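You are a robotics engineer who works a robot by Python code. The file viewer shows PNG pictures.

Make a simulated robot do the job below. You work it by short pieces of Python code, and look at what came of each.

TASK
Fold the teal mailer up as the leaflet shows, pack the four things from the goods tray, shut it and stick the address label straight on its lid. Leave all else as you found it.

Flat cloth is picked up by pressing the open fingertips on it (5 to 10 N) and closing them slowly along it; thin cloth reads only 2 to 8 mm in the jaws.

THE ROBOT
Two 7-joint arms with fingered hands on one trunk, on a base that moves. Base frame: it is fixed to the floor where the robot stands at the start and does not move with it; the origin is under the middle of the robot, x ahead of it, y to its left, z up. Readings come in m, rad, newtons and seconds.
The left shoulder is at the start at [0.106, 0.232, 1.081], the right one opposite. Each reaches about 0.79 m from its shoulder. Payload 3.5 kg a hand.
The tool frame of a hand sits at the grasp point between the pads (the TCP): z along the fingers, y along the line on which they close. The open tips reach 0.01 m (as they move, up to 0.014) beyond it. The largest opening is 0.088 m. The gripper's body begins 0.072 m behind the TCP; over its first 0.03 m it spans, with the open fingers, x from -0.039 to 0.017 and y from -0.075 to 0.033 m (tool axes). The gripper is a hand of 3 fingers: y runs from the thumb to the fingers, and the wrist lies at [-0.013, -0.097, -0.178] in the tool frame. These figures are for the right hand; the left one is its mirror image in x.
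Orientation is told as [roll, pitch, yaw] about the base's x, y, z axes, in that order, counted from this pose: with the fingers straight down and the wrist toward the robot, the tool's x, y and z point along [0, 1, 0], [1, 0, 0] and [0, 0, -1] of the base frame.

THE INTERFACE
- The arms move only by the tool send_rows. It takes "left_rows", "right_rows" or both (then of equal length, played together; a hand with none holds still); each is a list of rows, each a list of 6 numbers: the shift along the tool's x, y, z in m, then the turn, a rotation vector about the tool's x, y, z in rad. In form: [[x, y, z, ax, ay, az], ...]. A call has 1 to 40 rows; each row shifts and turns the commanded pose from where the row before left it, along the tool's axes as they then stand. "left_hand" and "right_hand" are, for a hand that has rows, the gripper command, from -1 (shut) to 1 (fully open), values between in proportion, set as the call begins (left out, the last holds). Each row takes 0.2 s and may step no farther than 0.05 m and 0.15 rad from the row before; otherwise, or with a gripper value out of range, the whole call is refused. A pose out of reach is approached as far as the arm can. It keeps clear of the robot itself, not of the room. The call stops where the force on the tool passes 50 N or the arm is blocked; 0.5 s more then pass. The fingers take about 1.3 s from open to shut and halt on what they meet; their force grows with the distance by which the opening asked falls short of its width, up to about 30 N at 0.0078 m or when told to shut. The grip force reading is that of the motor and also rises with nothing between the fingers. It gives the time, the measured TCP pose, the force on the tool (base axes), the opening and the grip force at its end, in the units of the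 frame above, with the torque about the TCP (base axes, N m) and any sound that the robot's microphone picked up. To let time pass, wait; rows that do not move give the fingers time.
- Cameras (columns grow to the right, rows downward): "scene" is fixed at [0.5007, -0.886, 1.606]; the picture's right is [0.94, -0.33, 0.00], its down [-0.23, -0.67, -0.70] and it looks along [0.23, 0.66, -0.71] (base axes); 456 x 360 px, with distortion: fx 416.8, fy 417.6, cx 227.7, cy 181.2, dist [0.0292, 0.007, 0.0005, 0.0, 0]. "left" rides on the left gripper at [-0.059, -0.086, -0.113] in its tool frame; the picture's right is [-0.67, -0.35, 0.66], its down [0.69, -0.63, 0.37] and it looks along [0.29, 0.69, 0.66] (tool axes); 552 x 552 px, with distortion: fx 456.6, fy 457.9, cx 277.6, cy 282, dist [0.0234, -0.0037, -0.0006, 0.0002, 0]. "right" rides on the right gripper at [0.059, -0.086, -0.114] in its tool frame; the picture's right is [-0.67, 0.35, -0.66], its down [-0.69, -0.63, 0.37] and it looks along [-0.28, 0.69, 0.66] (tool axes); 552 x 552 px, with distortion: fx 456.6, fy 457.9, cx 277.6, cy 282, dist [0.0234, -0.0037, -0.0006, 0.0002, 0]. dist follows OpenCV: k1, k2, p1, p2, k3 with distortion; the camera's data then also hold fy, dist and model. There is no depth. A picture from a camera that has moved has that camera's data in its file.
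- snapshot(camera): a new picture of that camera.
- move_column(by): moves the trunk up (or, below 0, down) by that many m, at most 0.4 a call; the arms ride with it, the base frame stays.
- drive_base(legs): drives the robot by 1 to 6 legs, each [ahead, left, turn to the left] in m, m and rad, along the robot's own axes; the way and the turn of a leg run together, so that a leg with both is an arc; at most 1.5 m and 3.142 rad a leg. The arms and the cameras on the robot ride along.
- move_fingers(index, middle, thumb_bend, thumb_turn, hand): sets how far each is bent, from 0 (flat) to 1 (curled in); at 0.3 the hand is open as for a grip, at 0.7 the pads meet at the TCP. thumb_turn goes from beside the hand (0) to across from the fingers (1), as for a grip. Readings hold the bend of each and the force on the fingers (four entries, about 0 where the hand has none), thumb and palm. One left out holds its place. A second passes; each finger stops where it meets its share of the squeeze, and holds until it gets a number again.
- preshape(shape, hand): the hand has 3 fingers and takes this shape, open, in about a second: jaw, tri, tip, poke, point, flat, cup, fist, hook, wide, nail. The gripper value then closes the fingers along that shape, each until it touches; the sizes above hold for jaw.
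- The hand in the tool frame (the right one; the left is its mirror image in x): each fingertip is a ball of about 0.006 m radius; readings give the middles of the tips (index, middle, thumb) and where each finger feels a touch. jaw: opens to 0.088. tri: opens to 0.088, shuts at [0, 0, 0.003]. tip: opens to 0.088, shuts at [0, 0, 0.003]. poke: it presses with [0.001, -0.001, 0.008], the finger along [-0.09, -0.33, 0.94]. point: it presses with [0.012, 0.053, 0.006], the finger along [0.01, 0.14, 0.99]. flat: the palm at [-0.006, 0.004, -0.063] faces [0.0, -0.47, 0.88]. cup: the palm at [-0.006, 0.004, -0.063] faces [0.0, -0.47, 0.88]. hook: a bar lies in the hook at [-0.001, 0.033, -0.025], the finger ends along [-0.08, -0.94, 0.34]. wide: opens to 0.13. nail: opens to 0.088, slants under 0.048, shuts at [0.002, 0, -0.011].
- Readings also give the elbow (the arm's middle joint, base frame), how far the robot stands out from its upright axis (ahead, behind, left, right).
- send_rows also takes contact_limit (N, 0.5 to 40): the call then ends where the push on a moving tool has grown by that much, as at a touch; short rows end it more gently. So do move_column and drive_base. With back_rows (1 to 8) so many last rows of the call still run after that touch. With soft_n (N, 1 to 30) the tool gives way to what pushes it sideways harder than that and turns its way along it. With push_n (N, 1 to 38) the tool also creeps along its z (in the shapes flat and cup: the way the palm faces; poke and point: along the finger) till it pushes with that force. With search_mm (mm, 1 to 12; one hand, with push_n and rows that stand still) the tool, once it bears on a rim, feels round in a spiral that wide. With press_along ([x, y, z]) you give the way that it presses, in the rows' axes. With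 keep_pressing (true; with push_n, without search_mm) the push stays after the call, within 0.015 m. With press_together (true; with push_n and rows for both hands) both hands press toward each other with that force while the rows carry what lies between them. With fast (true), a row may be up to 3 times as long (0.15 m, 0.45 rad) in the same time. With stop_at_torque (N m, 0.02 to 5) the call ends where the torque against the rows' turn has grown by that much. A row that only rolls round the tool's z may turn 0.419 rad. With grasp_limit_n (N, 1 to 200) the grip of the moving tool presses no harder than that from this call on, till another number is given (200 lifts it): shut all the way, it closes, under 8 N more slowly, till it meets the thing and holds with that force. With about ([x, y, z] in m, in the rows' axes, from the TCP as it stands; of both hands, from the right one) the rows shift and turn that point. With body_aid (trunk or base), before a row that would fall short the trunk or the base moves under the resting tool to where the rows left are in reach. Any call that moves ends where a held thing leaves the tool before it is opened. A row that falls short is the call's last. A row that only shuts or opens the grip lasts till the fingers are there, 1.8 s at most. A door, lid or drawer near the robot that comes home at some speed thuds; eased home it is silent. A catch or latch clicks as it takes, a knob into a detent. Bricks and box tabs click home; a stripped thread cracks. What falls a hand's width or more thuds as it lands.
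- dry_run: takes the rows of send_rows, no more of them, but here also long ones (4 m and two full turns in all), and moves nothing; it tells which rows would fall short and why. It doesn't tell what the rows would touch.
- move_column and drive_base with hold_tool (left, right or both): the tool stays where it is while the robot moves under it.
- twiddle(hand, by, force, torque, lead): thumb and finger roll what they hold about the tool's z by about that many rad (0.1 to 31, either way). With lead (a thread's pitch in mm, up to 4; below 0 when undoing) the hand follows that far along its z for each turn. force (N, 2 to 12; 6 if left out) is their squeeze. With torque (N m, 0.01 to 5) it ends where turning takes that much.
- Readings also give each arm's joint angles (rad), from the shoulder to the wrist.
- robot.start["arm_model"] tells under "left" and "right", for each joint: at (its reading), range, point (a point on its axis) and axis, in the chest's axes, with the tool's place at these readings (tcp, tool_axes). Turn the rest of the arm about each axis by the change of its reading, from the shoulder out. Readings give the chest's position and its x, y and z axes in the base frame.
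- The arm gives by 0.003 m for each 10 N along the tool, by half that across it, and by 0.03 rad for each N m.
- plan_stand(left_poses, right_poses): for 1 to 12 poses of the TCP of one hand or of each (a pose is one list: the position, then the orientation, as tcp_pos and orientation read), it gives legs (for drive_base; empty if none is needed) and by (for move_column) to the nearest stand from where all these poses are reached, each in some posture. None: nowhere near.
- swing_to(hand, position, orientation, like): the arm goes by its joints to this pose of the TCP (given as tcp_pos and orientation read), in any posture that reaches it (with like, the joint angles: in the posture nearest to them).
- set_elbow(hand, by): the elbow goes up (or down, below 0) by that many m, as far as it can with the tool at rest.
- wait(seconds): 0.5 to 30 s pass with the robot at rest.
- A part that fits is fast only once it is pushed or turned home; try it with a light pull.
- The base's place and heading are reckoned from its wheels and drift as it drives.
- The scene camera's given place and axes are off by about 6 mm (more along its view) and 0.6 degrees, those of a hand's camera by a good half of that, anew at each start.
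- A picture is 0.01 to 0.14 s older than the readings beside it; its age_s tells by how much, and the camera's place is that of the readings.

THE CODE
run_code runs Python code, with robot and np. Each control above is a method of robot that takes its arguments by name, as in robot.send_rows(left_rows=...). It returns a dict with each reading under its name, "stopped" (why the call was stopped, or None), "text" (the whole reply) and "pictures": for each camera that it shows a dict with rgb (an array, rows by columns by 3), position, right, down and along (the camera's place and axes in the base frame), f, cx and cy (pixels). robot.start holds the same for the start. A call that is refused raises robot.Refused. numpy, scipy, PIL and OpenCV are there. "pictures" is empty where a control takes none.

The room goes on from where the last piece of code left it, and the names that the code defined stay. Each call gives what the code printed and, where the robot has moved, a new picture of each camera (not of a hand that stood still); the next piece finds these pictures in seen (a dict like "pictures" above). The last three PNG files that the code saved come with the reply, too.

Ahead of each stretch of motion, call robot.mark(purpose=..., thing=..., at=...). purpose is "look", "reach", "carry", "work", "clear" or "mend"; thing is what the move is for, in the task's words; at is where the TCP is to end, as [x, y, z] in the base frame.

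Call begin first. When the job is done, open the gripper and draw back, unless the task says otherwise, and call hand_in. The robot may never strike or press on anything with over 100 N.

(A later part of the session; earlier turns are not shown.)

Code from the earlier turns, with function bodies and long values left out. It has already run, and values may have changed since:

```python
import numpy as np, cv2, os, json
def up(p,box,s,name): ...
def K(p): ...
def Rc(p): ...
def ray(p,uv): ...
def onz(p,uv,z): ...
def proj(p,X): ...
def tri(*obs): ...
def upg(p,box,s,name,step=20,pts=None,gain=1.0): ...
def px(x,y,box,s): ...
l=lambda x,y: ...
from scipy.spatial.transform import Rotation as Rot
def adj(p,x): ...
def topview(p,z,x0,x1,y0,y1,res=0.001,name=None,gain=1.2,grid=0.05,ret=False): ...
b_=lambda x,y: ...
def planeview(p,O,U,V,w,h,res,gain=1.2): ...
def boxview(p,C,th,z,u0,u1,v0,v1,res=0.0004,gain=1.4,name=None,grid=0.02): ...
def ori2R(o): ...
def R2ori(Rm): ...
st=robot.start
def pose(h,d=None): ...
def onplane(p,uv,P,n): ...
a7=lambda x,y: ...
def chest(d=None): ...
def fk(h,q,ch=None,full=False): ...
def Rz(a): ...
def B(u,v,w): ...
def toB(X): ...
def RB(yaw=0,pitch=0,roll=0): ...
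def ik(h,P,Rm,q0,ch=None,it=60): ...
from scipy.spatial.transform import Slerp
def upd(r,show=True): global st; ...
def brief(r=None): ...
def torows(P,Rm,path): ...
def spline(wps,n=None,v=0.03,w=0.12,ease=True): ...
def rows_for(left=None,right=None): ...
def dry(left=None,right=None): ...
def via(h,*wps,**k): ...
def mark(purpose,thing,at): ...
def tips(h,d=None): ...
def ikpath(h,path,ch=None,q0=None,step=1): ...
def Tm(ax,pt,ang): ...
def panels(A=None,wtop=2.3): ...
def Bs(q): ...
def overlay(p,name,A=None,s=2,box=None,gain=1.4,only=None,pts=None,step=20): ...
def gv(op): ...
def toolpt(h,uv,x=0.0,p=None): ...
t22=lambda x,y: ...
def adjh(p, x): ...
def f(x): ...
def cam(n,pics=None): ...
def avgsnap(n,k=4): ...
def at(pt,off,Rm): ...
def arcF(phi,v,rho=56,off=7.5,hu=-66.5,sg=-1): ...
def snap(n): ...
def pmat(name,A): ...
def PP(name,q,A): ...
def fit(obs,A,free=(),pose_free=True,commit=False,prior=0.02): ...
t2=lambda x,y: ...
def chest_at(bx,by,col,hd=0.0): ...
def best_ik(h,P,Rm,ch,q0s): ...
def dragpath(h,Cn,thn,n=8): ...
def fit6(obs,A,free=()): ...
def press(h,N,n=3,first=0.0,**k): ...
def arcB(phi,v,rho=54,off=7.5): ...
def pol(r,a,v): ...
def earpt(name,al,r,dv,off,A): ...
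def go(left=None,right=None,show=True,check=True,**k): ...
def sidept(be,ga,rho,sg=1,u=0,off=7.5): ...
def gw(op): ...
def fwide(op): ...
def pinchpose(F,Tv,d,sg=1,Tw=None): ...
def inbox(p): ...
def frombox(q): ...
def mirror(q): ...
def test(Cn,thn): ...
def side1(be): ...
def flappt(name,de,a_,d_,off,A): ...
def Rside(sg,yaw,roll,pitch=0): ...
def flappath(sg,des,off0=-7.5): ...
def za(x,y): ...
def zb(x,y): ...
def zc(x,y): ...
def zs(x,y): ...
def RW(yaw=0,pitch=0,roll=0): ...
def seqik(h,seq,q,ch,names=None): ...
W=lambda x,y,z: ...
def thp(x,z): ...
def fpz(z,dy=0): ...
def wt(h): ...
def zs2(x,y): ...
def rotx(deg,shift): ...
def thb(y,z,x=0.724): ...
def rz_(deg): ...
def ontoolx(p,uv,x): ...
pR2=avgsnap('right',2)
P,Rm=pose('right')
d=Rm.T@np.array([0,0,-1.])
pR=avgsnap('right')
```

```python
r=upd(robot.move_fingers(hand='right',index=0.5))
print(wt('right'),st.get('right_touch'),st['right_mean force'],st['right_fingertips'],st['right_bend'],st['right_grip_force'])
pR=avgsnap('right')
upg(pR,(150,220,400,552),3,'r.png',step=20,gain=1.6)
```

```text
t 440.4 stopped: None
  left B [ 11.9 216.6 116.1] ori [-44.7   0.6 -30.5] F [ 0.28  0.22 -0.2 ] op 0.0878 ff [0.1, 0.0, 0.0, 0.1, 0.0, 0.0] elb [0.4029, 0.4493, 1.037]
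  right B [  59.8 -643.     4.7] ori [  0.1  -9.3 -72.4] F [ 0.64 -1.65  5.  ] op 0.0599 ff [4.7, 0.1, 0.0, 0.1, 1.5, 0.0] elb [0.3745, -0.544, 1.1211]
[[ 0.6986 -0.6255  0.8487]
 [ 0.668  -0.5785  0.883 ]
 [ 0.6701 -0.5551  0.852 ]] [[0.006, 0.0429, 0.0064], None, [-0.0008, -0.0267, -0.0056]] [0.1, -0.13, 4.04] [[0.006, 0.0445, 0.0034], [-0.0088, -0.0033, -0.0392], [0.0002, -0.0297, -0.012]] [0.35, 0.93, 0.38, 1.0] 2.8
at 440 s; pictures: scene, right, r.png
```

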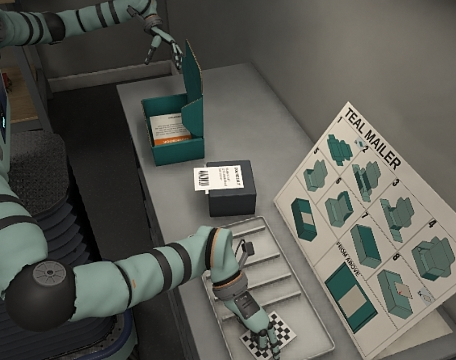

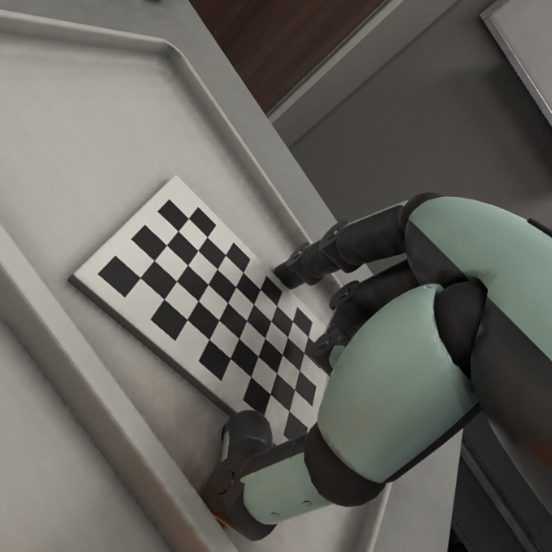

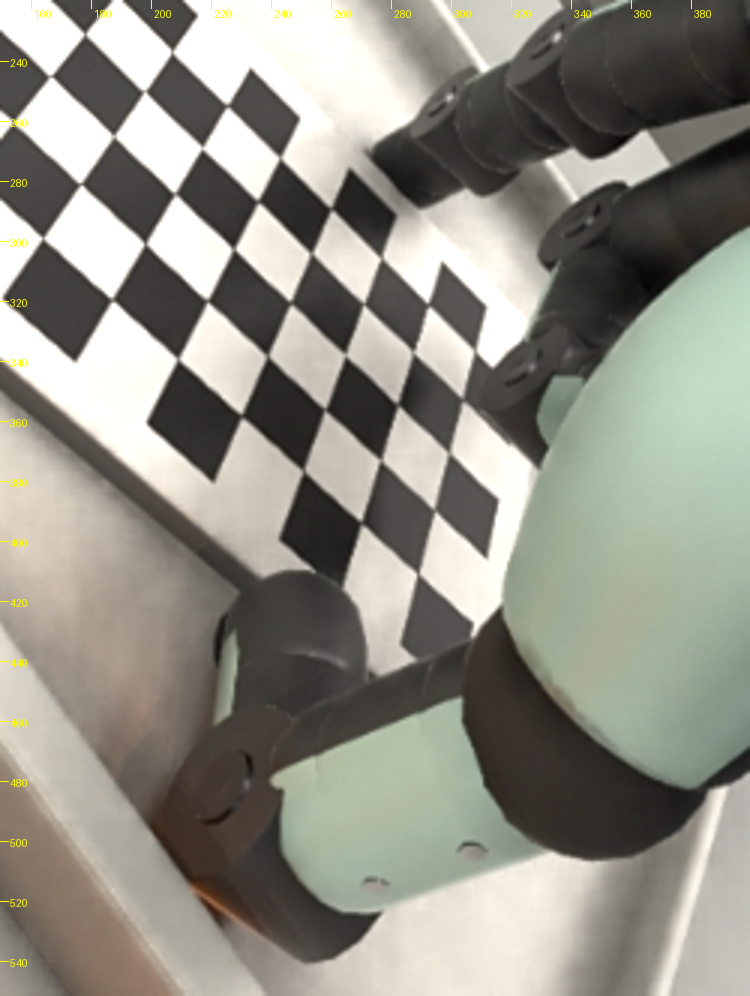

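```python
P,Rm=pose('right'); d=Rm.T@np.array([0,0,-1.])
rv=Rot.from_matrix(RW(0,9.3,0).T@RW(0,10.0,0)).as_rotvec()
r=upd(robot.send_rows(right_rows=[[0,0,0]+[float(x) for x in rv]]+[[0]*6]*3,about=[0,0.044,0.006],push_n=6,press_along=[float(x) for x in d],keep_pressing=True))
print(wt('right'),st.get('right_touch'),st['right_mean force'],st['right_fingertips'],st['right_bend'],st['right_grip_force'])
pR=avgsnap('right')
upg(pR,(150,220,400,552),3,'r.png',step=20,gain=1.6)
```

```text
t 441.6 stopped: None
  left B [ 11.9 216.5 116.1] ori [-44.7   0.6 -30.5] F [-0.15 -0.61 -0.2 ] op 0.0878 ff [0.1, 0.1, 0.0, 0.1, 0.0, 0.0] elb [0.4029, 0.4493, 1.037]
  right B [  59.9 -643.1    4.9] ori [  0.1 -10.  -72.2] F [ 0.14 -1.59  6.2 ] op 0.0582 ff [3.8, 0.1, 0.0, 0.0, 4.5, 0.0] elb [0.3748, -0.5433, 1.1187]
  >> right joints allow a turn about the tool's z of: [0.524, -1.222]
[[ 0.6983 -0.6243  0.8486]
 [ 0.668  -0.5782  0.8831]
 [ 0.6701 -0.5551  0.8518]] [[0.0058, 0.0404, 0.0064], None, [-0.0005, -0.0279, -0.0062]] [0.15, -1.76, 6.22] [[0.0059, 0.0431, 0.004], [-0.0088, -0.0033, -0.0392], [0.0002, -0.0297, -0.012]] [0.36, 0.93, 0.38, 1.0] 4.1
at 442 s; pictures: scene, r.png
```

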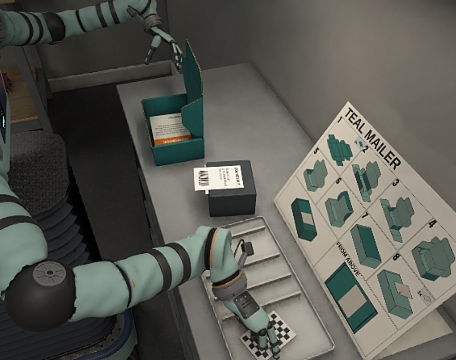

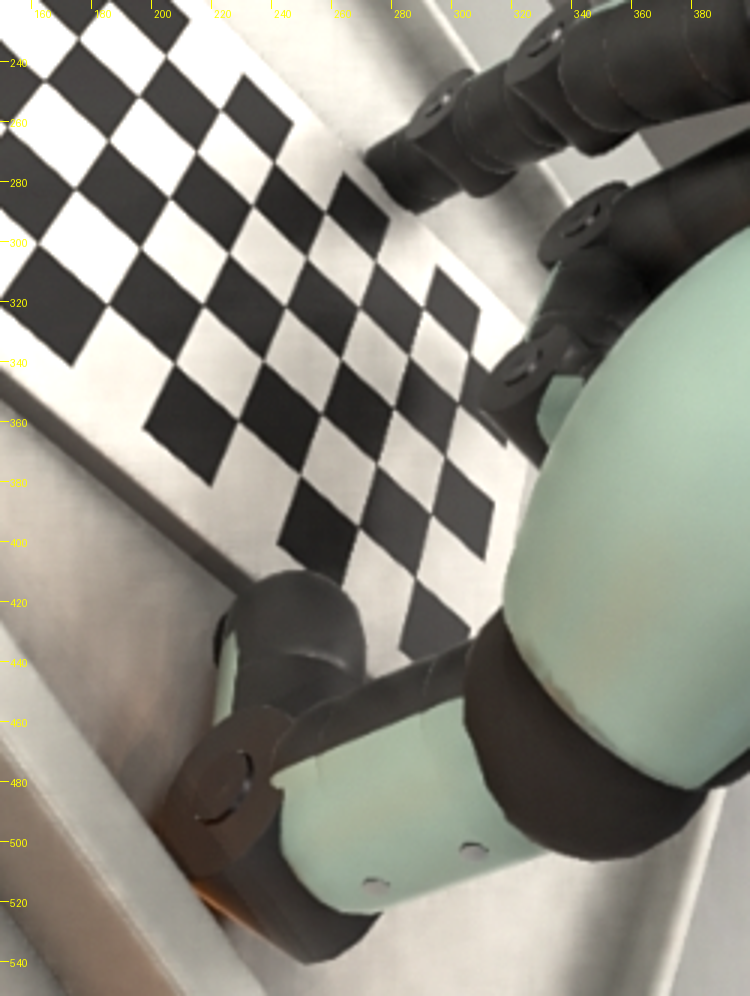

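```python
P,Rm=pose('right')
mark('work','checkerboard card',P+[0,0,0.008])
rv=Rot.from_matrix(RW(0,10,0).T@RW(0,-1.5,0)).as_rotvec()
dd=RW(0,4,0).T@np.array([0,0,-1.])
d=Rm.T@np.array([0,0,-1.])
r=upd(robot.send_rows(right_rows=[[0,0,0]+[float(x) for x in rv*f] for f in (0.1,0.15,0.2,0.2,0.2,0.15)],about=[0.006,0.043,0.005],push_n=4,press_along=[float(x) for x in d],keep_pressing=True))
print(wt('right'),st.get('right_touch'),st['right_force'],st['right_fingertips'],st['right_bend'],st['right_grip_force'])
pR=avgsnap('right')
upg(pR,(50,150,400,552),2.6,'r.png',step=20,gain=1.6)
```

```text
t 442.6 stopped: stopped in row 3 (right hand): the held thing left the tool; the commanded pose is now the measured one
  left B [ 13.2 215.9 115.5] ori [-44.7   0.6 -30.5] F [ 0.66  0.56 -0.3 ] op 0.0878 ff [0.0, 0.1, 0.0, 0.0, 0.1, 0.0] elb [0.4029, 0.4493, 1.037]
  right B [  62.1 -642.6    7. ] ori [  0.1  -8.3 -72.2] F [-0.71  0.14  1.6 ] op 0.0577 ff [3.4, 0.0, 0.1, 0.1, 2.6, 0.1] elb [0.373, -0.5454, 1.1203]
  >> right joints allow a turn about the tool's z of: [0.524, -1.047] | stopped in row 3 (right hand): the held thing left the tool; the commanded pose is now the measured one
[[ 0.6997 -0.6219  0.8492]
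 [ 0.6706 -0.5789  0.8855]
 [ 0.6728 -0.5548  0.853 ]] [[0.0059, 0.0377, 0.0044], None, [-0.0029, -0.026, -0.0029]] [-0.7, 0.2, 1.6] [[0.0057, 0.0408, 0.0039], [-0.0088, -0.0033, -0.0392], [0.0006, -0.0301, -0.0102]] [0.37, 0.93, 0.38, 1.0] 3.5
at 443 s; pictures: scene, r.png
```

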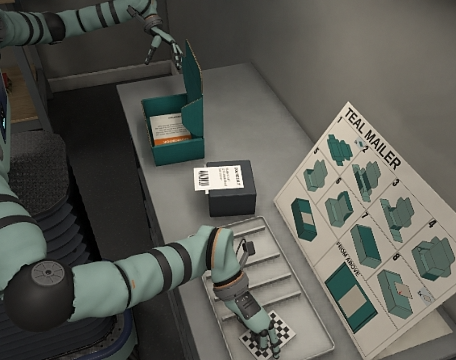

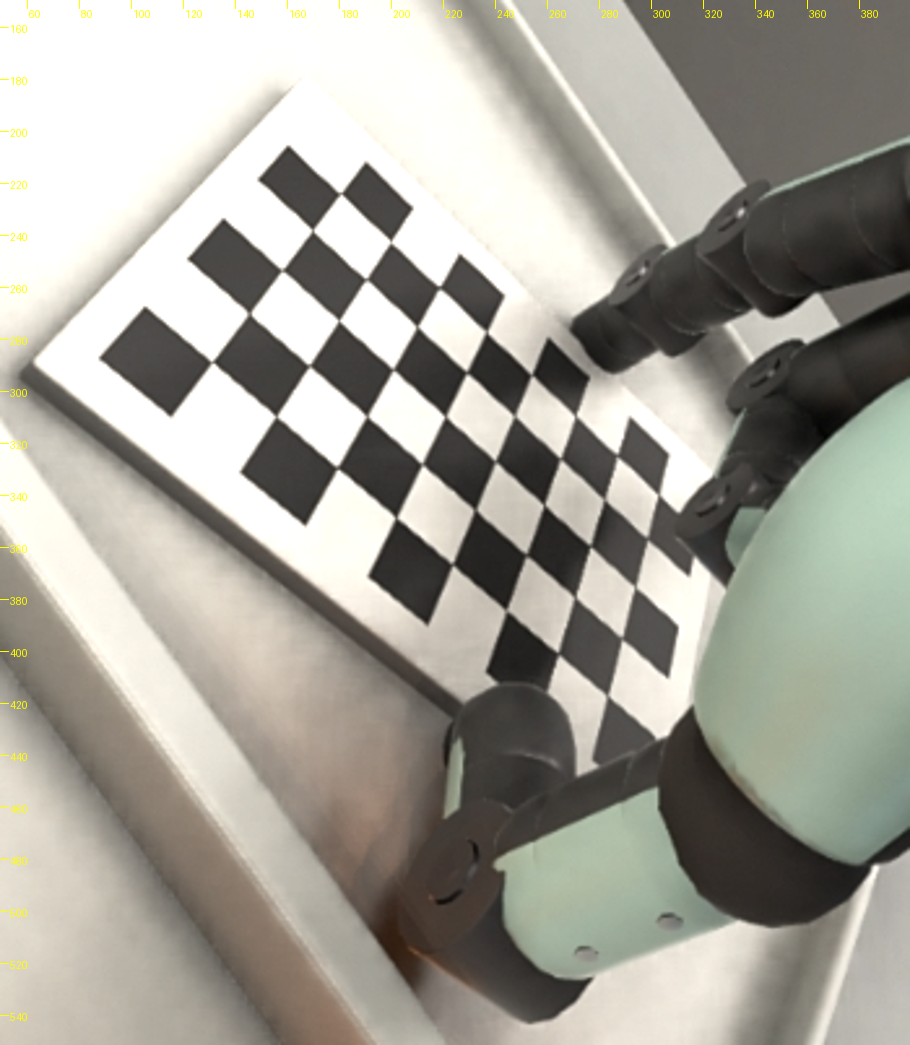

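```python
from scipy.optimize import least_squares
PIT=0.0087
GRID=np.array([[(i-3.5)*PIT,(j-2)*PIT,0] for i in range(8) for j in range(5)])
def cardfit(p,c0,R0,draw=None):
    g=cv2.cvtColor(p['rgb'],cv2.COLOR_RGB2GRAY).astype(np.float32)
    x=np.r_[c0,0,0,0]; 
    def W_(x,G): return x[:3]+G@(Rot.from_rotvec(x[3:]).as_matrix()@R0).T
    for it in range(4):
        uv=proj(p,W_(x,GRID)).astype(np.float32)
        ins=(uv>10).all(1)&(uv<np.array(g.shape[::-1])-10).all(1)
        q=uv.copy(); q[ins]=cv2.cornerSubPix(g,uv[ins].reshape(-1,1,2).copy(),(6,6) if it<2 else (4,4),(-1,-1),(3,40,0.001)).reshape(-1,2)
        ok=ins.copy()
        for k in np.where(ins)[0]:
            v=[]
            for a,b in ((1,1),(1,-1),(-1,-1),(-1,1)):
                u=proj(p,W_(x,GRID[k:k+1]+np.array([a,b,0])*PIT*0.3)); u=np.ravel(u)+q[k]-uv[k]
                v.append(g[int(np.clip(round(u[1]),0,g.shape[0]-1)),int(np.clip(round(u[0]),0,g.shape[1]-1))])
            lo,hi=sorted([(v[0],v[2]),(v[1],v[3])],key=sum)
            ok[k]=min(hi)>1.6*max(lo)
        f=lambda x:(proj(p,W_(x,GRID[ok]))-q[ok]).ravel()
        o=least_squares(f,x,loss='soft_l1',f_scale=0.4,x_scale=[.001]*3+[.01]*3); x=o.x
    Rr=Rot.from_rotvec(x[3:]).as_matrix()@R0
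    print('n',ok.sum(),'rms %.2f'%np.sqrt(np.mean(o.fun**2)),'centre',x[:3],'zyx',np.round(Rot.from_matrix(Rr).as_euler('ZYX',degrees=True),1))
    cor=np.array([[a*0.045,b*0.032,0] for a,b in ((1,1),(1,-1),(-1,-1),(-1,1))])
    print('corners BL BR FR FL',np.round(x[:3]+cor@Rr.T,4).tolist())
    if draw: upg(p,(0,100,450,552),2.2,draw,step=50,gain=1.4,pts=np.r_[q[ok],proj(p,x[:3]+cor@Rr.T)])
    return x[:3],Rr
c0=np.array([0.6988,-0.5845,0.847]); R0=Rz(np.radians(17.9))
cA,RA=cardfit(pR2,c0,R0)
cB,RB_=cardfit(pR,c0+[0,-0.001,0.0005],R0,'r.png')
print((wt('right')-cB)@RB_)
```

```text
n 38 rms 0.11 centre [ 0.6988 -0.582   0.8508] zyx [18.3 -0.1  0.3]
corners BL BR FR FL [[0.7315, -0.5375, 0.8511], [0.7516, -0.5983, 0.8507], [0.6661, -0.6265, 0.8505], [0.6461, -0.5658, 0.8509]]
n 40 rms 0.11 centre [ 0.7006 -0.5809  0.8516] zyx [20.3 -0.   0.4]
corners BL BR FR FL [[0.7317, -0.5353, 0.8518], [0.7539, -0.5953, 0.8514], [0.6695, -0.6265, 0.8514], [0.6473, -0.5664, 0.8518]]
[[ 0.0219  0.0087 -0.0016]
 [-0.0247  0.0046 -0.0443]
 [-0.0479 -0.0071 -0.0131]]
at 443 s; pictures: r.png
```

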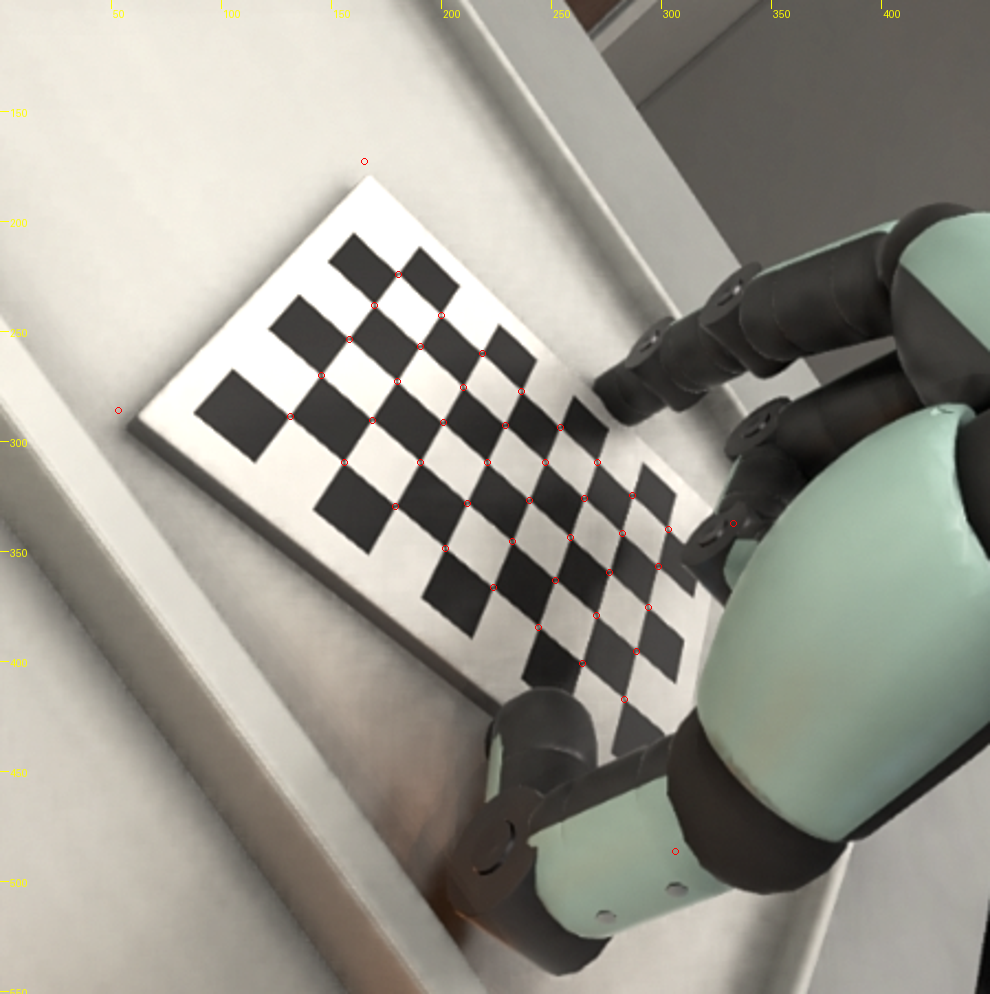

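```python
R0=np.array([[0,1,0],[1,0,0],[0,0,-1.]])
print(wt('right'))
PIT=0.009
GRID=np.array([[(i-3.5)*PIT,(j-2)*PIT,0] for i in range(8) for j in range(5)])
cA,RcA=cardfit(pR2,np.array([0.6988,-0.5845,0.847]),Rz(np.radians(17.9)))
cB,RcB=cardfit(pR,np.array([0.7006,-0.5835,0.848]),Rz(np.radians(20.3)),'r.png')
print((wt('right')-cB)@RcB)
```

```text
[[ 0.6997 -0.6219  0.8492]
 [ 0.6706 -0.5789  0.8855]
 [ 0.6728 -0.5548  0.853 ]]
n 38 rms 0.11 centre [ 0.6982 -0.5863  0.8472] zyx [18.3 -0.1  0.3]
corners BL BR FR FL [[0.7309, -0.5418, 0.8475], [0.751, -0.6026, 0.8471], [0.6656, -0.6308, 0.8469], [0.6455, -0.57, 0.8473]]
n 40 rms 0.11 centre [ 0.7004 -0.5847  0.8483] zyx [20.3 -0.   0.4]
corners BL BR FR FL [[0.7315, -0.5391, 0.8485], [0.7537, -0.5991, 0.8481], [0.6693, -0.6303, 0.8481], [0.6471, -0.5703, 0.8485]]
[[-0.0135 -0.0347  0.0012]
 [-0.0259  0.016   0.0371]
 [-0.0155  0.0377  0.0045]]
at 443 s; pictures: r.png
```

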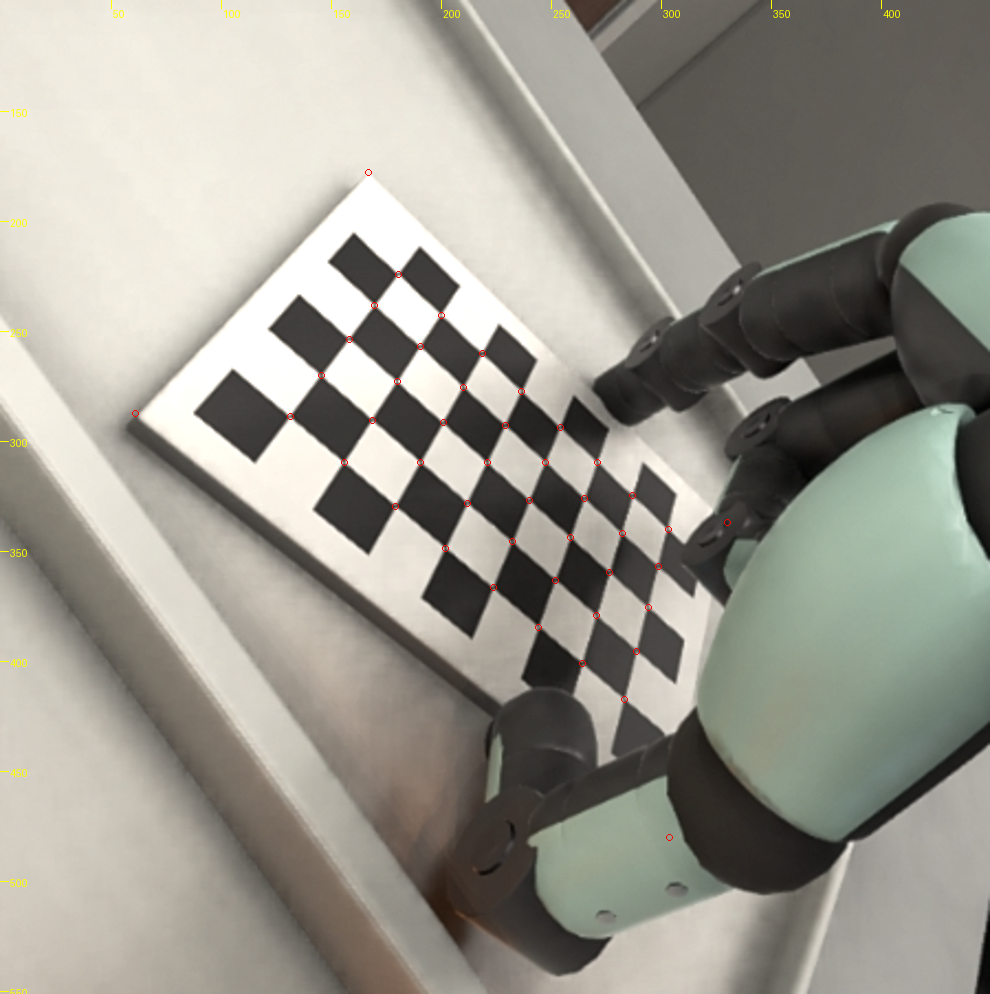

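```python
def tipto(pitch,yaw=None,shift=(0,0,0),n=5,piv=(0.0057,0.041,0.005),**k):
    P,Rm=pose('right'); pv=P+Rm@np.array(piv)
    yaw=np.degrees(st['right_orientation'][2]) if yaw is None else yaw
    R1=RW(yaw,pitch,0); S=Slerp([0,1],Rot.from_matrix([Rm,R1])); out=[]
    for t in np.arange(1,n+1)/n:
        t=t-0.5*np.sin(2*np.pi*t)/(2*np.pi); Rt=S(min(t,1)).as_matrix()
        out.append((pv+np.array(shift)*t-Rt@np.array(piv),Rt))
    return go(right=out,**k)
def rep():
    print(np.round(wt('right')[[0,2]],4).tolist(),st.get('right_touch'),st['right_force'],st['right_fingertips'],st['right_bend'],st['right_grip_force'])
r=tipto(2.5,shift=(0,0,-0.0007),n=5); rep()
pR=avgsnap('right')
cB,RcB=cardfit(pR,cB+[0,0,0.002],Rz(np.radians(20.3))@Rot.from_euler('x',3,degrees=True).as_matrix(),'r.png')
print((wt('right')-cB)@RcB)
```

```text
t 444.2 stopped: stopped in row 5 (right hand): the held thing left the tool; the commanded pose is now the measured one
  left B [ 13.1 215.8 115.5] ori [-44.7   0.6 -30.5] F [0.35 0.63 0.9 ] op 0.0878 ff [0.1, 0.0, 0.0, 0.0, 0.0, 0.0] elb [0.4029, 0.4493, 1.037]
  right B [  61.  -642.2    9.8] ori [  0.4  -4.  -72.3] F [-0.04 -0.71  1.3 ] op 0.0575 ff [4.3, 0.1, 0.0, 0.0, 2.5, 0.1] elb [0.3727, -0.5454, 1.1232]
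  >> right joints allow a turn about the tool's z of: [0.698, -1.047] | stopped in row 5 (right hand): the held thing left the tool; the commanded pose is now the measured one
[[0.6986, -0.6215, 0.849], [0.6714, -0.5552, 0.8592]] [[0.0075, 0.0401, 0.006], None, [-0.003, -0.0266, -0.0046]] [-0.1, -0.7, 1.3] [[0.0057, 0.0408, 0.0039], [-0.0088, -0.0033, -0.0392], [0.0, -0.0297, -0.0113]] [0.37, 0.93, 0.38, 1.0] 3.5
n 40 rms 0.13 centre [ 0.6991 -0.5854  0.8508] zyx [20.2 -0.2  4.9]
corners BL BR FR FL [[0.7304, -0.5399, 0.8537], [0.7524, -0.5998, 0.8482], [0.6679, -0.6308, 0.8479], [0.6459, -0.571, 0.8534]]
[[-0.013  -0.0338  0.0012]
 [-0.0256  0.0171  0.0368]
 [-0.0156  0.0384  0.0052]]
at 444 s; pictures: scene, right, r.png
```

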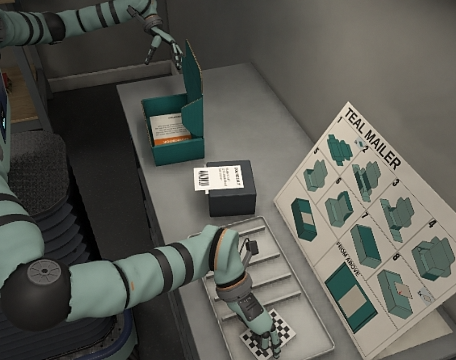

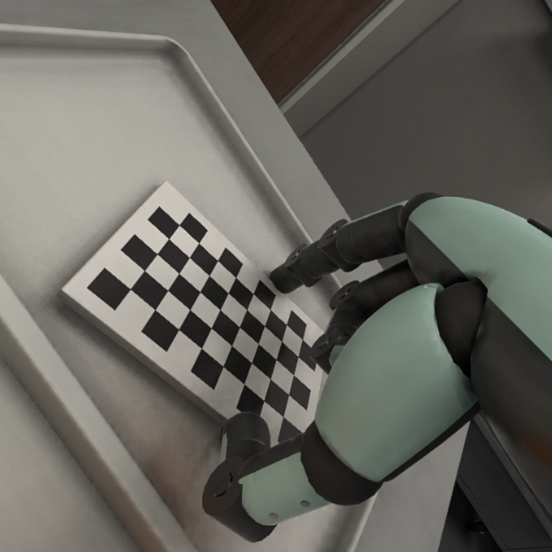

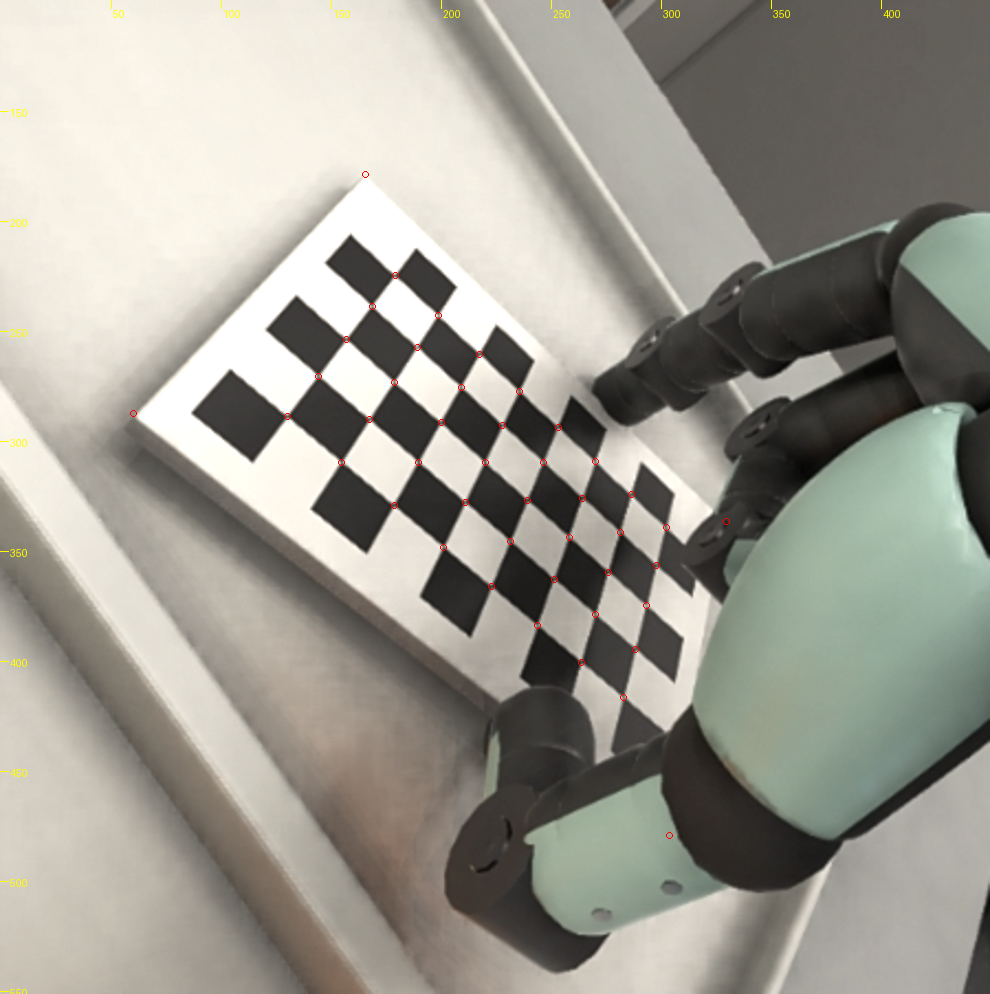

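```python
topview(pR,0.854,0.62,0.80,-0.66,-0.48,0.0002,'t.png',grid=0.02,gain=1.4)
topview(pR2,0.854,0.62,0.80,-0.66,-0.48,0.0002,'t2.png',grid=0.02,gain=1.2)
```

```text
at 444 s; pictures: t.png, t2.png
```

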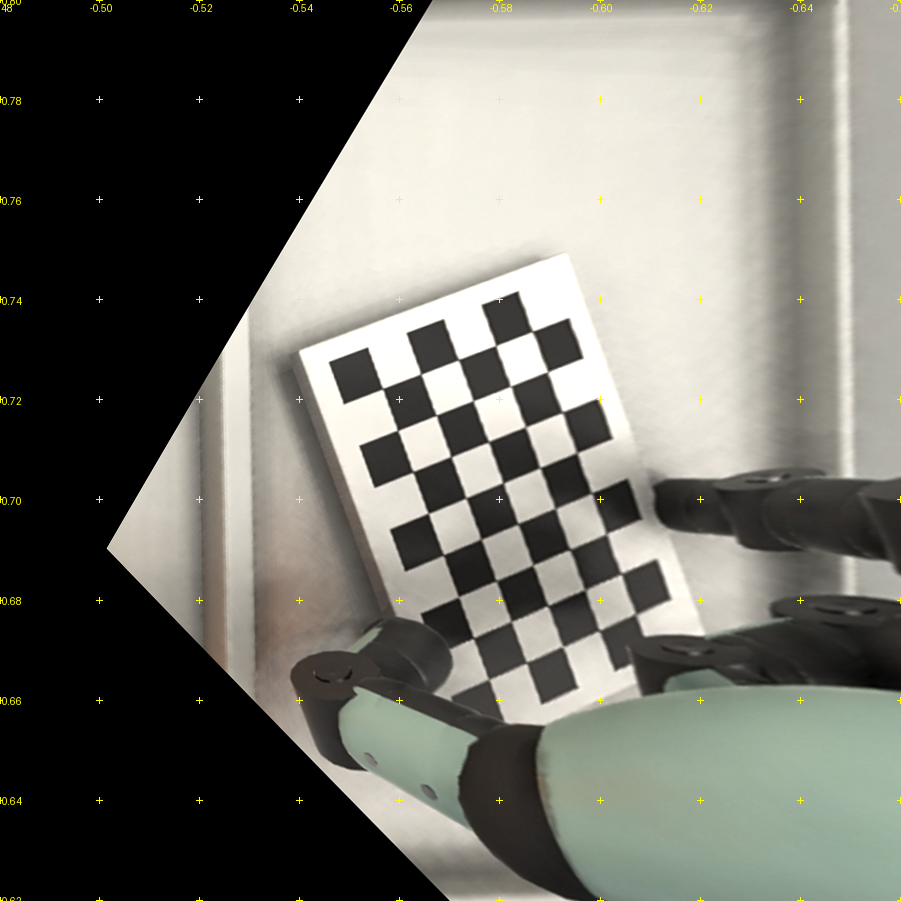

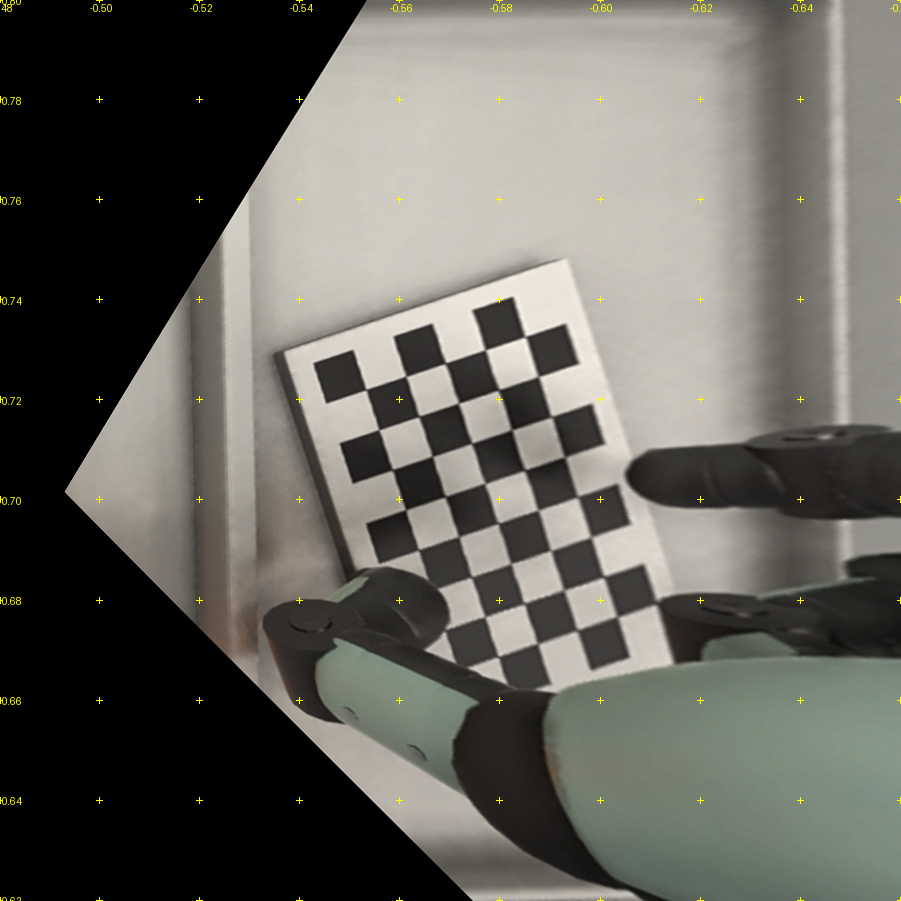

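```python
piv=np.array([0.0057,0.041,0.004])
P,Rm=pose('right'); pv0=P+Rm@piv
key=[(pv0+[0,0,-0.0004],RW(-76,-4,0)),(pv0+[-0.002,0.008,-0.0005],RW(-83,-5.5,0)),(np.r_[0.691,-0.5875,pv0[2]-0.0005],RW(-91.5,-5.5,0))]
pth=spline([(pv0,Rm)]+key,v=0.006,w=0.06)
pth=[(p-Rr@piv,Rr) for p,Rr in pth]; print(len(pth))
mark('carry','checkerboard card',pth[-1][0])
d=RW(-80,-3,0).T@np.array([0,0,-1.])
r=go(right=pth,push_n=2.5,press_along=[float(x) for x in d],keep_pressing=True); rep()
pR=avgsnap('right')
P1,R1=pose('right')
cB2,RcB2=cardfit(pR,P1+R1@Rm.T@(cB-P),R1@Rm.T@RcB,'r.png')
print((wt('right')-cB2)@RcB2)
```

```text
12
t 445.4 stopped: stopped in row 4 (right hand): the held thing left the tool; the commanded pose is now the measured one
  left B [ 13.  216.  115.5] ori [-44.7   0.6 -30.5] F [ 0.84 -0.43  0.5 ] op 0.0878 ff [0.2, 0.1, 0.0, 0.0, 0.0, 0.0] elb [0.4029, 0.4493, 1.037]
  right B [  62.6 -642.3   12.8] ori [  0.2  -0.1 -74.3] F [-0.02  1.4   2.5 ] op 0.0574 ff [5.0, 0.0, 0.0, 0.0, 2.9, 0.0] elb [0.3731, -0.5485, 1.1273]
  >> right joints allow a turn about the tool's z of: [0.698, -1.047] | stopped in row 4 (right hand): the held thing left the tool; the commanded pose is now the measured one
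[[0.6998, -0.6216, 0.8494], [0.6742, -0.5558, 0.8642]] [[0.0085, 0.0412, 0.0067], None, [-0.0036, -0.0263, -0.0041]] [0.1, 1.4, 2.5] [[0.0068, 0.0405, 0.0037], [-0.0088, -0.0033, -0.0392], [0.0, -0.0297, -0.0113]] [0.38, 0.93, 0.38, 1.0] 4.2
n 31 rms 1.01 centre [ 0.701  -0.5873  0.851 ] zyx [19.2 -4.3  8.3]
corners BL BR FR FL [[0.7326, -0.5428, 0.859], [0.7541, -0.6024, 0.8497], [0.6693, -0.6318, 0.843], [0.6479, -0.5723, 0.8522]]
[[-0.0125 -0.0317  0.004 ]
 [-0.0222  0.0189  0.0407]
 [-0.0139  0.0402  0.0086]]
at 445 s; pictures: scene, right, r.png
```

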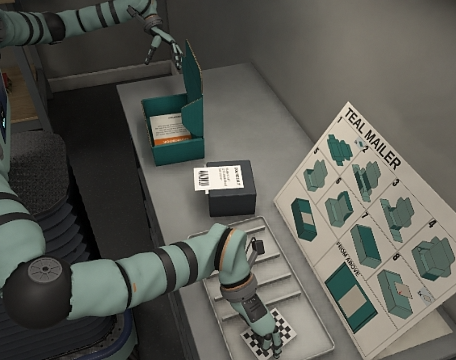

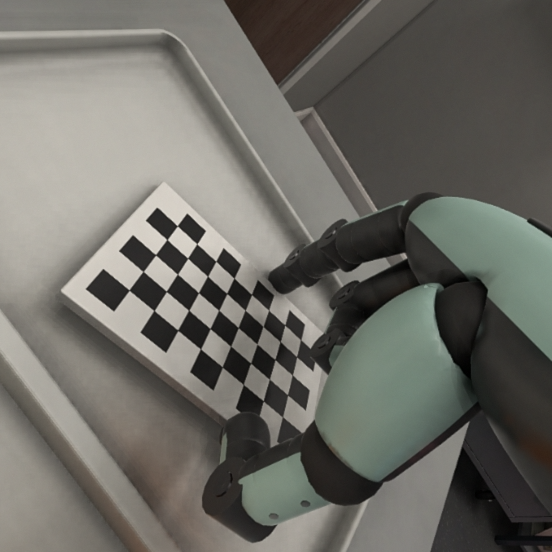

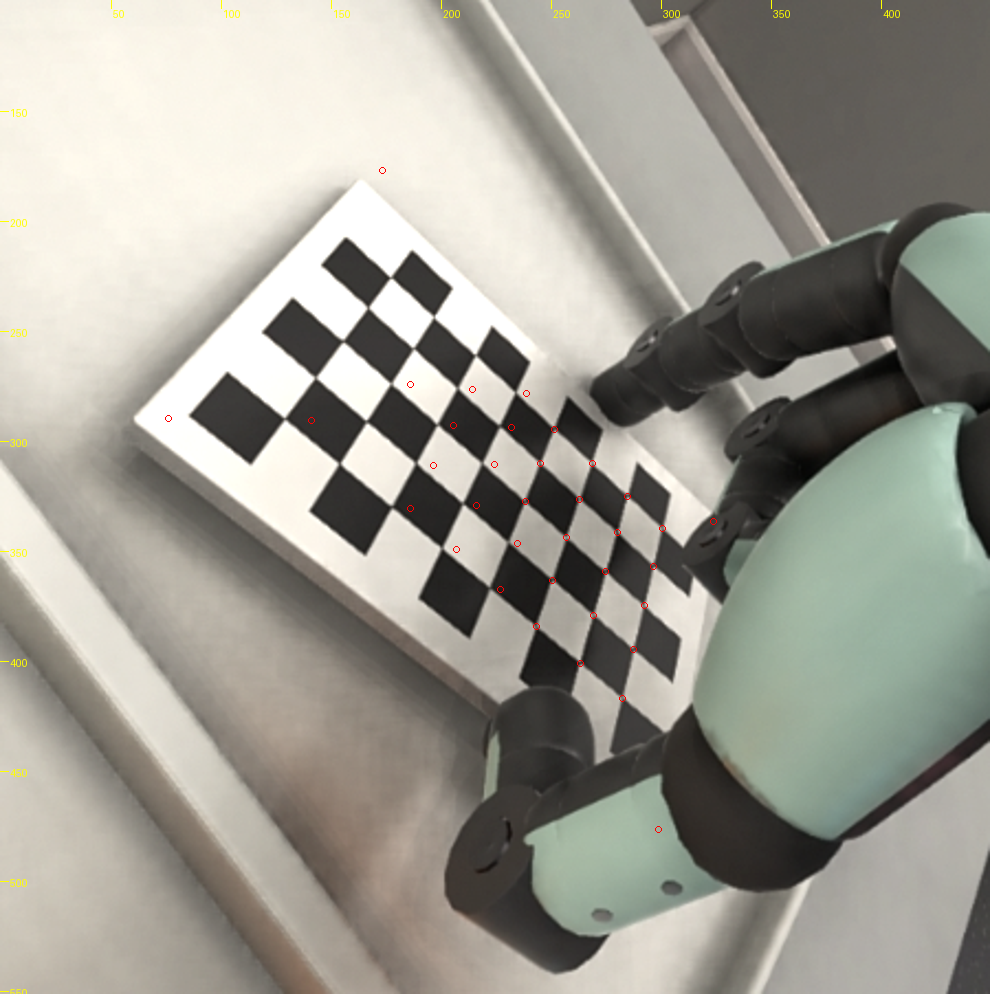

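```python
def cont(keys,maxn=8,**k):
    for it in range(maxn):
        P,Rm=pose('right'); pv=P+Rm@piv
        dist=[np.linalg.norm((q-pv)[:2])/0.006+Rot.from_matrix(Rm.T@Rr).magnitude()/0.06 for q,Rr in keys]
        while len(keys)>1 and (np.linalg.norm((keys[-1][0]-pv)[:2])/0.006+Rot.from_matrix(Rm.T@keys[-1][1]).magnitude()/0.06) < (np.linalg.norm((keys[-1][0]-keys[0][0])[:2])/0.006+Rot.from_matrix(keys[0][1].T@keys[-1][1]).magnitude()/0.06)+0.4: keys=keys[1:]
        ks=[(np.r_[q[:2],pv[2]-0.0004],Rr) for q,Rr in keys]
        pth=[(p-Rr@piv,Rr) for p,Rr in spline([(pv,Rm)]+ks,v=0.008,w=0.08,ease=False)]
        d=pth[len(pth)//2][1].T@np.array([0,0,-1.])
        r=go(right=pth,push_n=2.5,press_along=[float(x) for x in d],keep_pressing=True,show=False)
        print(len(pth),r['stopped'],np.round(np.degrees(st['right_orientation']),1),st['right_finger forces'],st['right_opening'],np.round(wt('right')[[0,2]],4).tolist())
        if not r['stopped'] or st['right_finger forces'][4]<0.8 or st['right_opening']<0.054: break
key2=[(np.r_[0.698,-0.616,0],RW(-80,-5.5,0)),(np.r_[0.691,-0.5875,0],RW(-91.5,-5.5,0))]
cont(key2)
pR=avgsnap('right'); upg(pR,(0,100,450,552),2.2,'r.png',step=50,gain=1.4)
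```

```text
6 stopped in row 3 (right hand): the held thing left the tool; the commanded pose is now the measured one [  0.2   3.9 -79. ] [3.3, 0.0, 0.0, 0.0, 0.0, 0.0] 0.0528 [[0.6977, -0.6152, 0.8487], [0.6795, -0.5524, 0.87]]
at 447 s; pictures: scene, right, r.png
```

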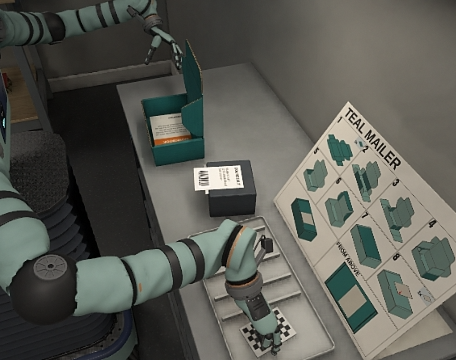

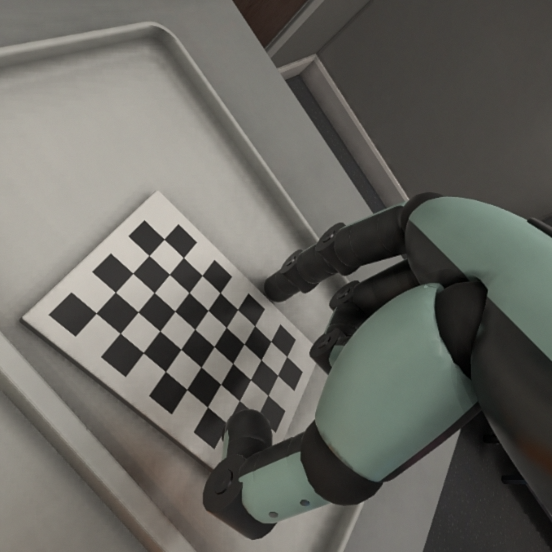

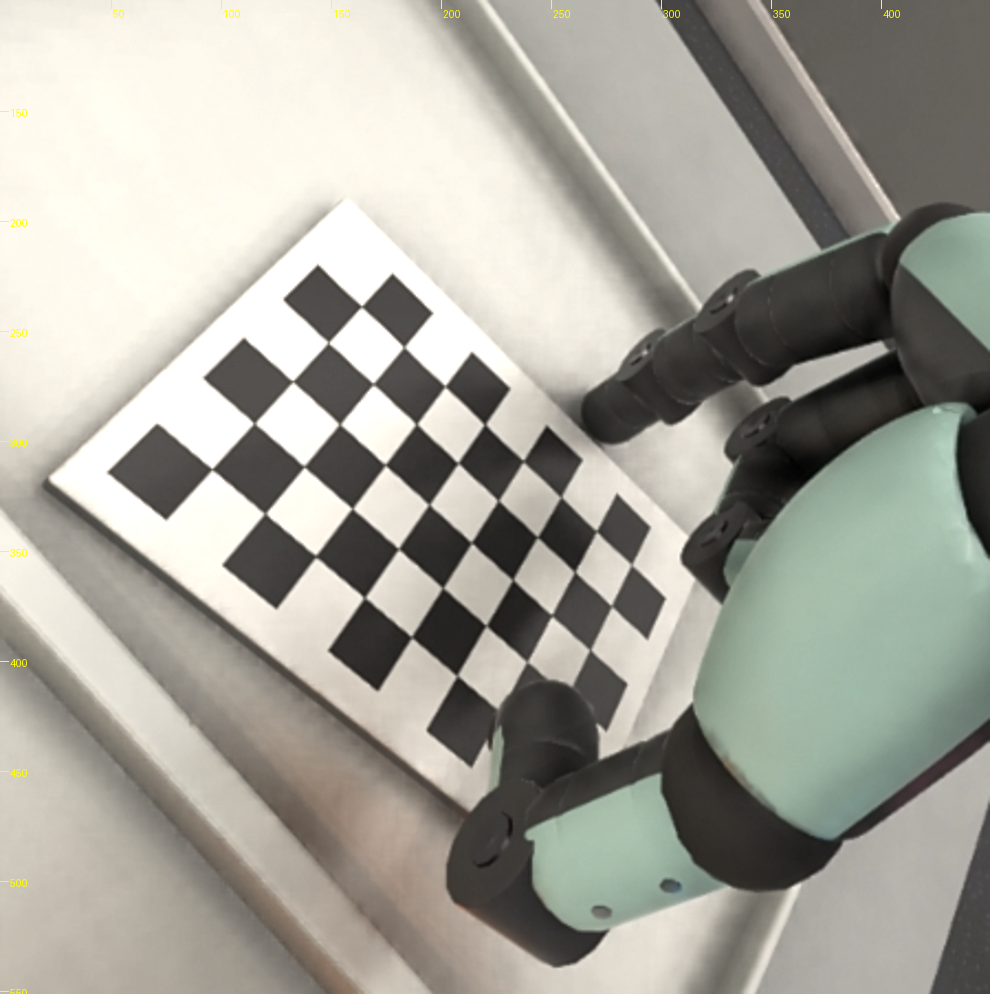

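```python
best=None
for dx in (-0.004,0,0.004):
  for dy in (-0.004,0,0.004):
    import io,contextlib
    s_=io.StringIO()
    try:
        with contextlib.redirect_stdout(s_): c_,R_=cardfit(pR,np.array([0.70+dx,-0.578+dy,0.8475]),Rz(np.radians(14)))
        print(dx,dy,s_.getvalue().split('\n')[0])
    except Exception as e: print(e)
topview(pR,0.8475,0.62,0.80,-0.66,-0.48,0.0002,'t.png',grid=0.02,gain=1.2)
```

```text
-0.004 -0.004 n 13 rms 0.84 centre [ 0.6989 -0.5765  0.8659] zyx [12.  30.6  1.4]
-0.004 0 n 33 rms 0.24 centre [ 0.6944 -0.5787  0.8473] zyx [11.5 -0.1  0.5]
'NoneType' object has no attribute 'reshape'
'NoneType' object has no attribute 'reshape'
0 0 n 38 rms 0.23 centre [ 0.7033 -0.5769  0.8473] zyx [11.5 -0.1  0.5]
0 0.004 n 5 rms 0.00 centre [ 0.7    -0.574   0.8475] zyx [14. -0.  0.]
0.004 -0.004 n 20 rms 1.56 centre [ 0.7064 -0.5759  0.8594] zyx [17.9 -8.8 -6. ]
0.004 0 n 38 rms 0.23 centre [ 0.7033 -0.5769  0.8473] zyx [11.5 -0.1  0.5]
0.004 0.004 n 38 rms 0.23 centre [ 0.7033 -0.5769  0.8473] zyx [11.5 -0.1  0.5]
at 447 s; pictures: t.png
```

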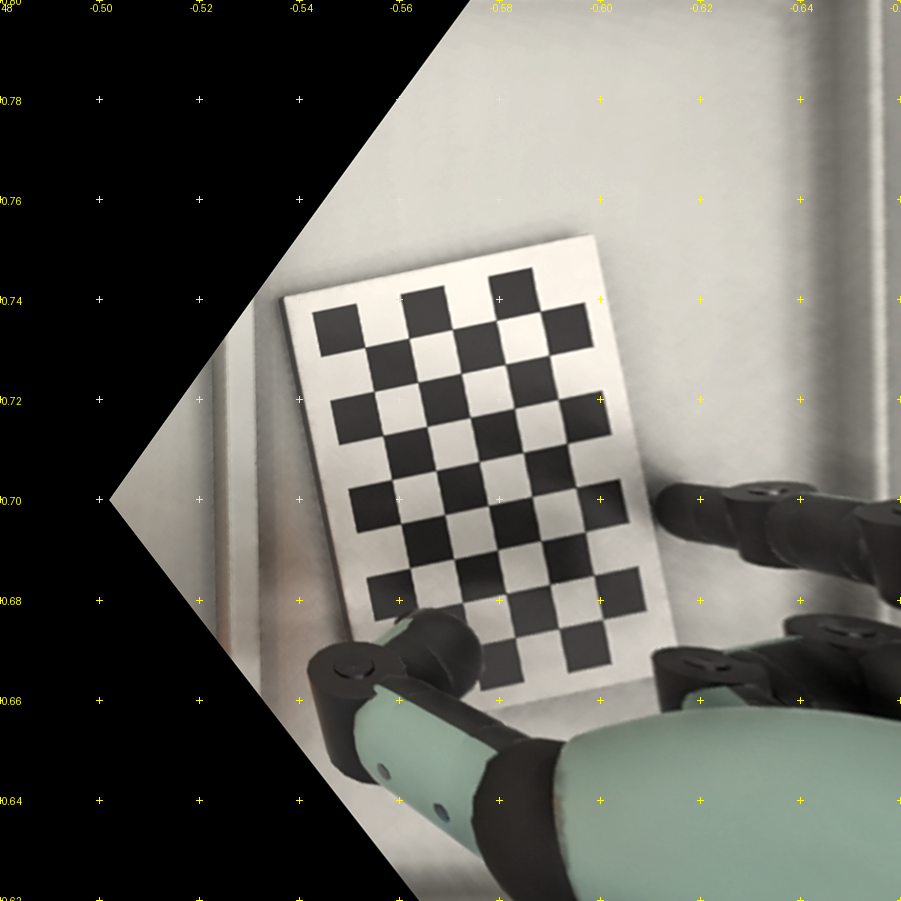

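```python
cc=np.array([0.7033,-0.5769]); cyaw=11.5
ex=np.array([np.cos(np.radians(cyaw)),np.sin(np.radians(cyaw)),0]); ey=np.array([ex[1],-ex[0],0])
Rn=RW(cyaw-90,0,0)
P,Rm=pose('right')
Pn=np.r_[cc,0.860]+ey*0.001
mark('mend','checkerboard card',Pn)
r=go(right=via('right',(P+[0,0,0.005]+ey*0.002,Rm),(Pn,Rn),n=5),right_hand=gv(0.058),grasp_limit_n=200); rep()
print(st['right_shape'])
pR=avgsnap('right'); upg(pR,(150,220,400,552),3,'r.png',step=20,gain=1.5)
```

```text
t 448.6 stopped: None
  left B [ 13.  215.8 116.5] ori [-44.7   0.6 -30.5] F [-0.07 -0.41  0.3 ] op 0.0878 ff [0.0, 0.1, 0.0, 0.1, 0.0, 0.1] elb [0.4029, 0.4493, 1.037]
  right B [  83.3 -635.1   18.4] ori [ -0.1   0.2 -78.6] F [-0.11  0.09 -0.3 ] op 0.0581 ff [0.0, 0.1, 0.0, 0.0, 0.1, 0.0] elb [0.3974, -0.5332, 1.1156]
  >> right joints allow a turn about the tool's z of: [0.698, -1.047]
[[0.7109, -0.6125, 0.8631], [0.6963, -0.5454, 0.8649]] None [-0.1, 0.1, -0.3] [[0.0006, 0.0343, -0.0046], [-0.0088, -0.0033, -0.0392], [-0.0004, -0.0344, -0.0062]] [0.47, 0.93, 0.38, 1.0] 0.1
nail
at 449 s; pictures: scene, right, r.png
```

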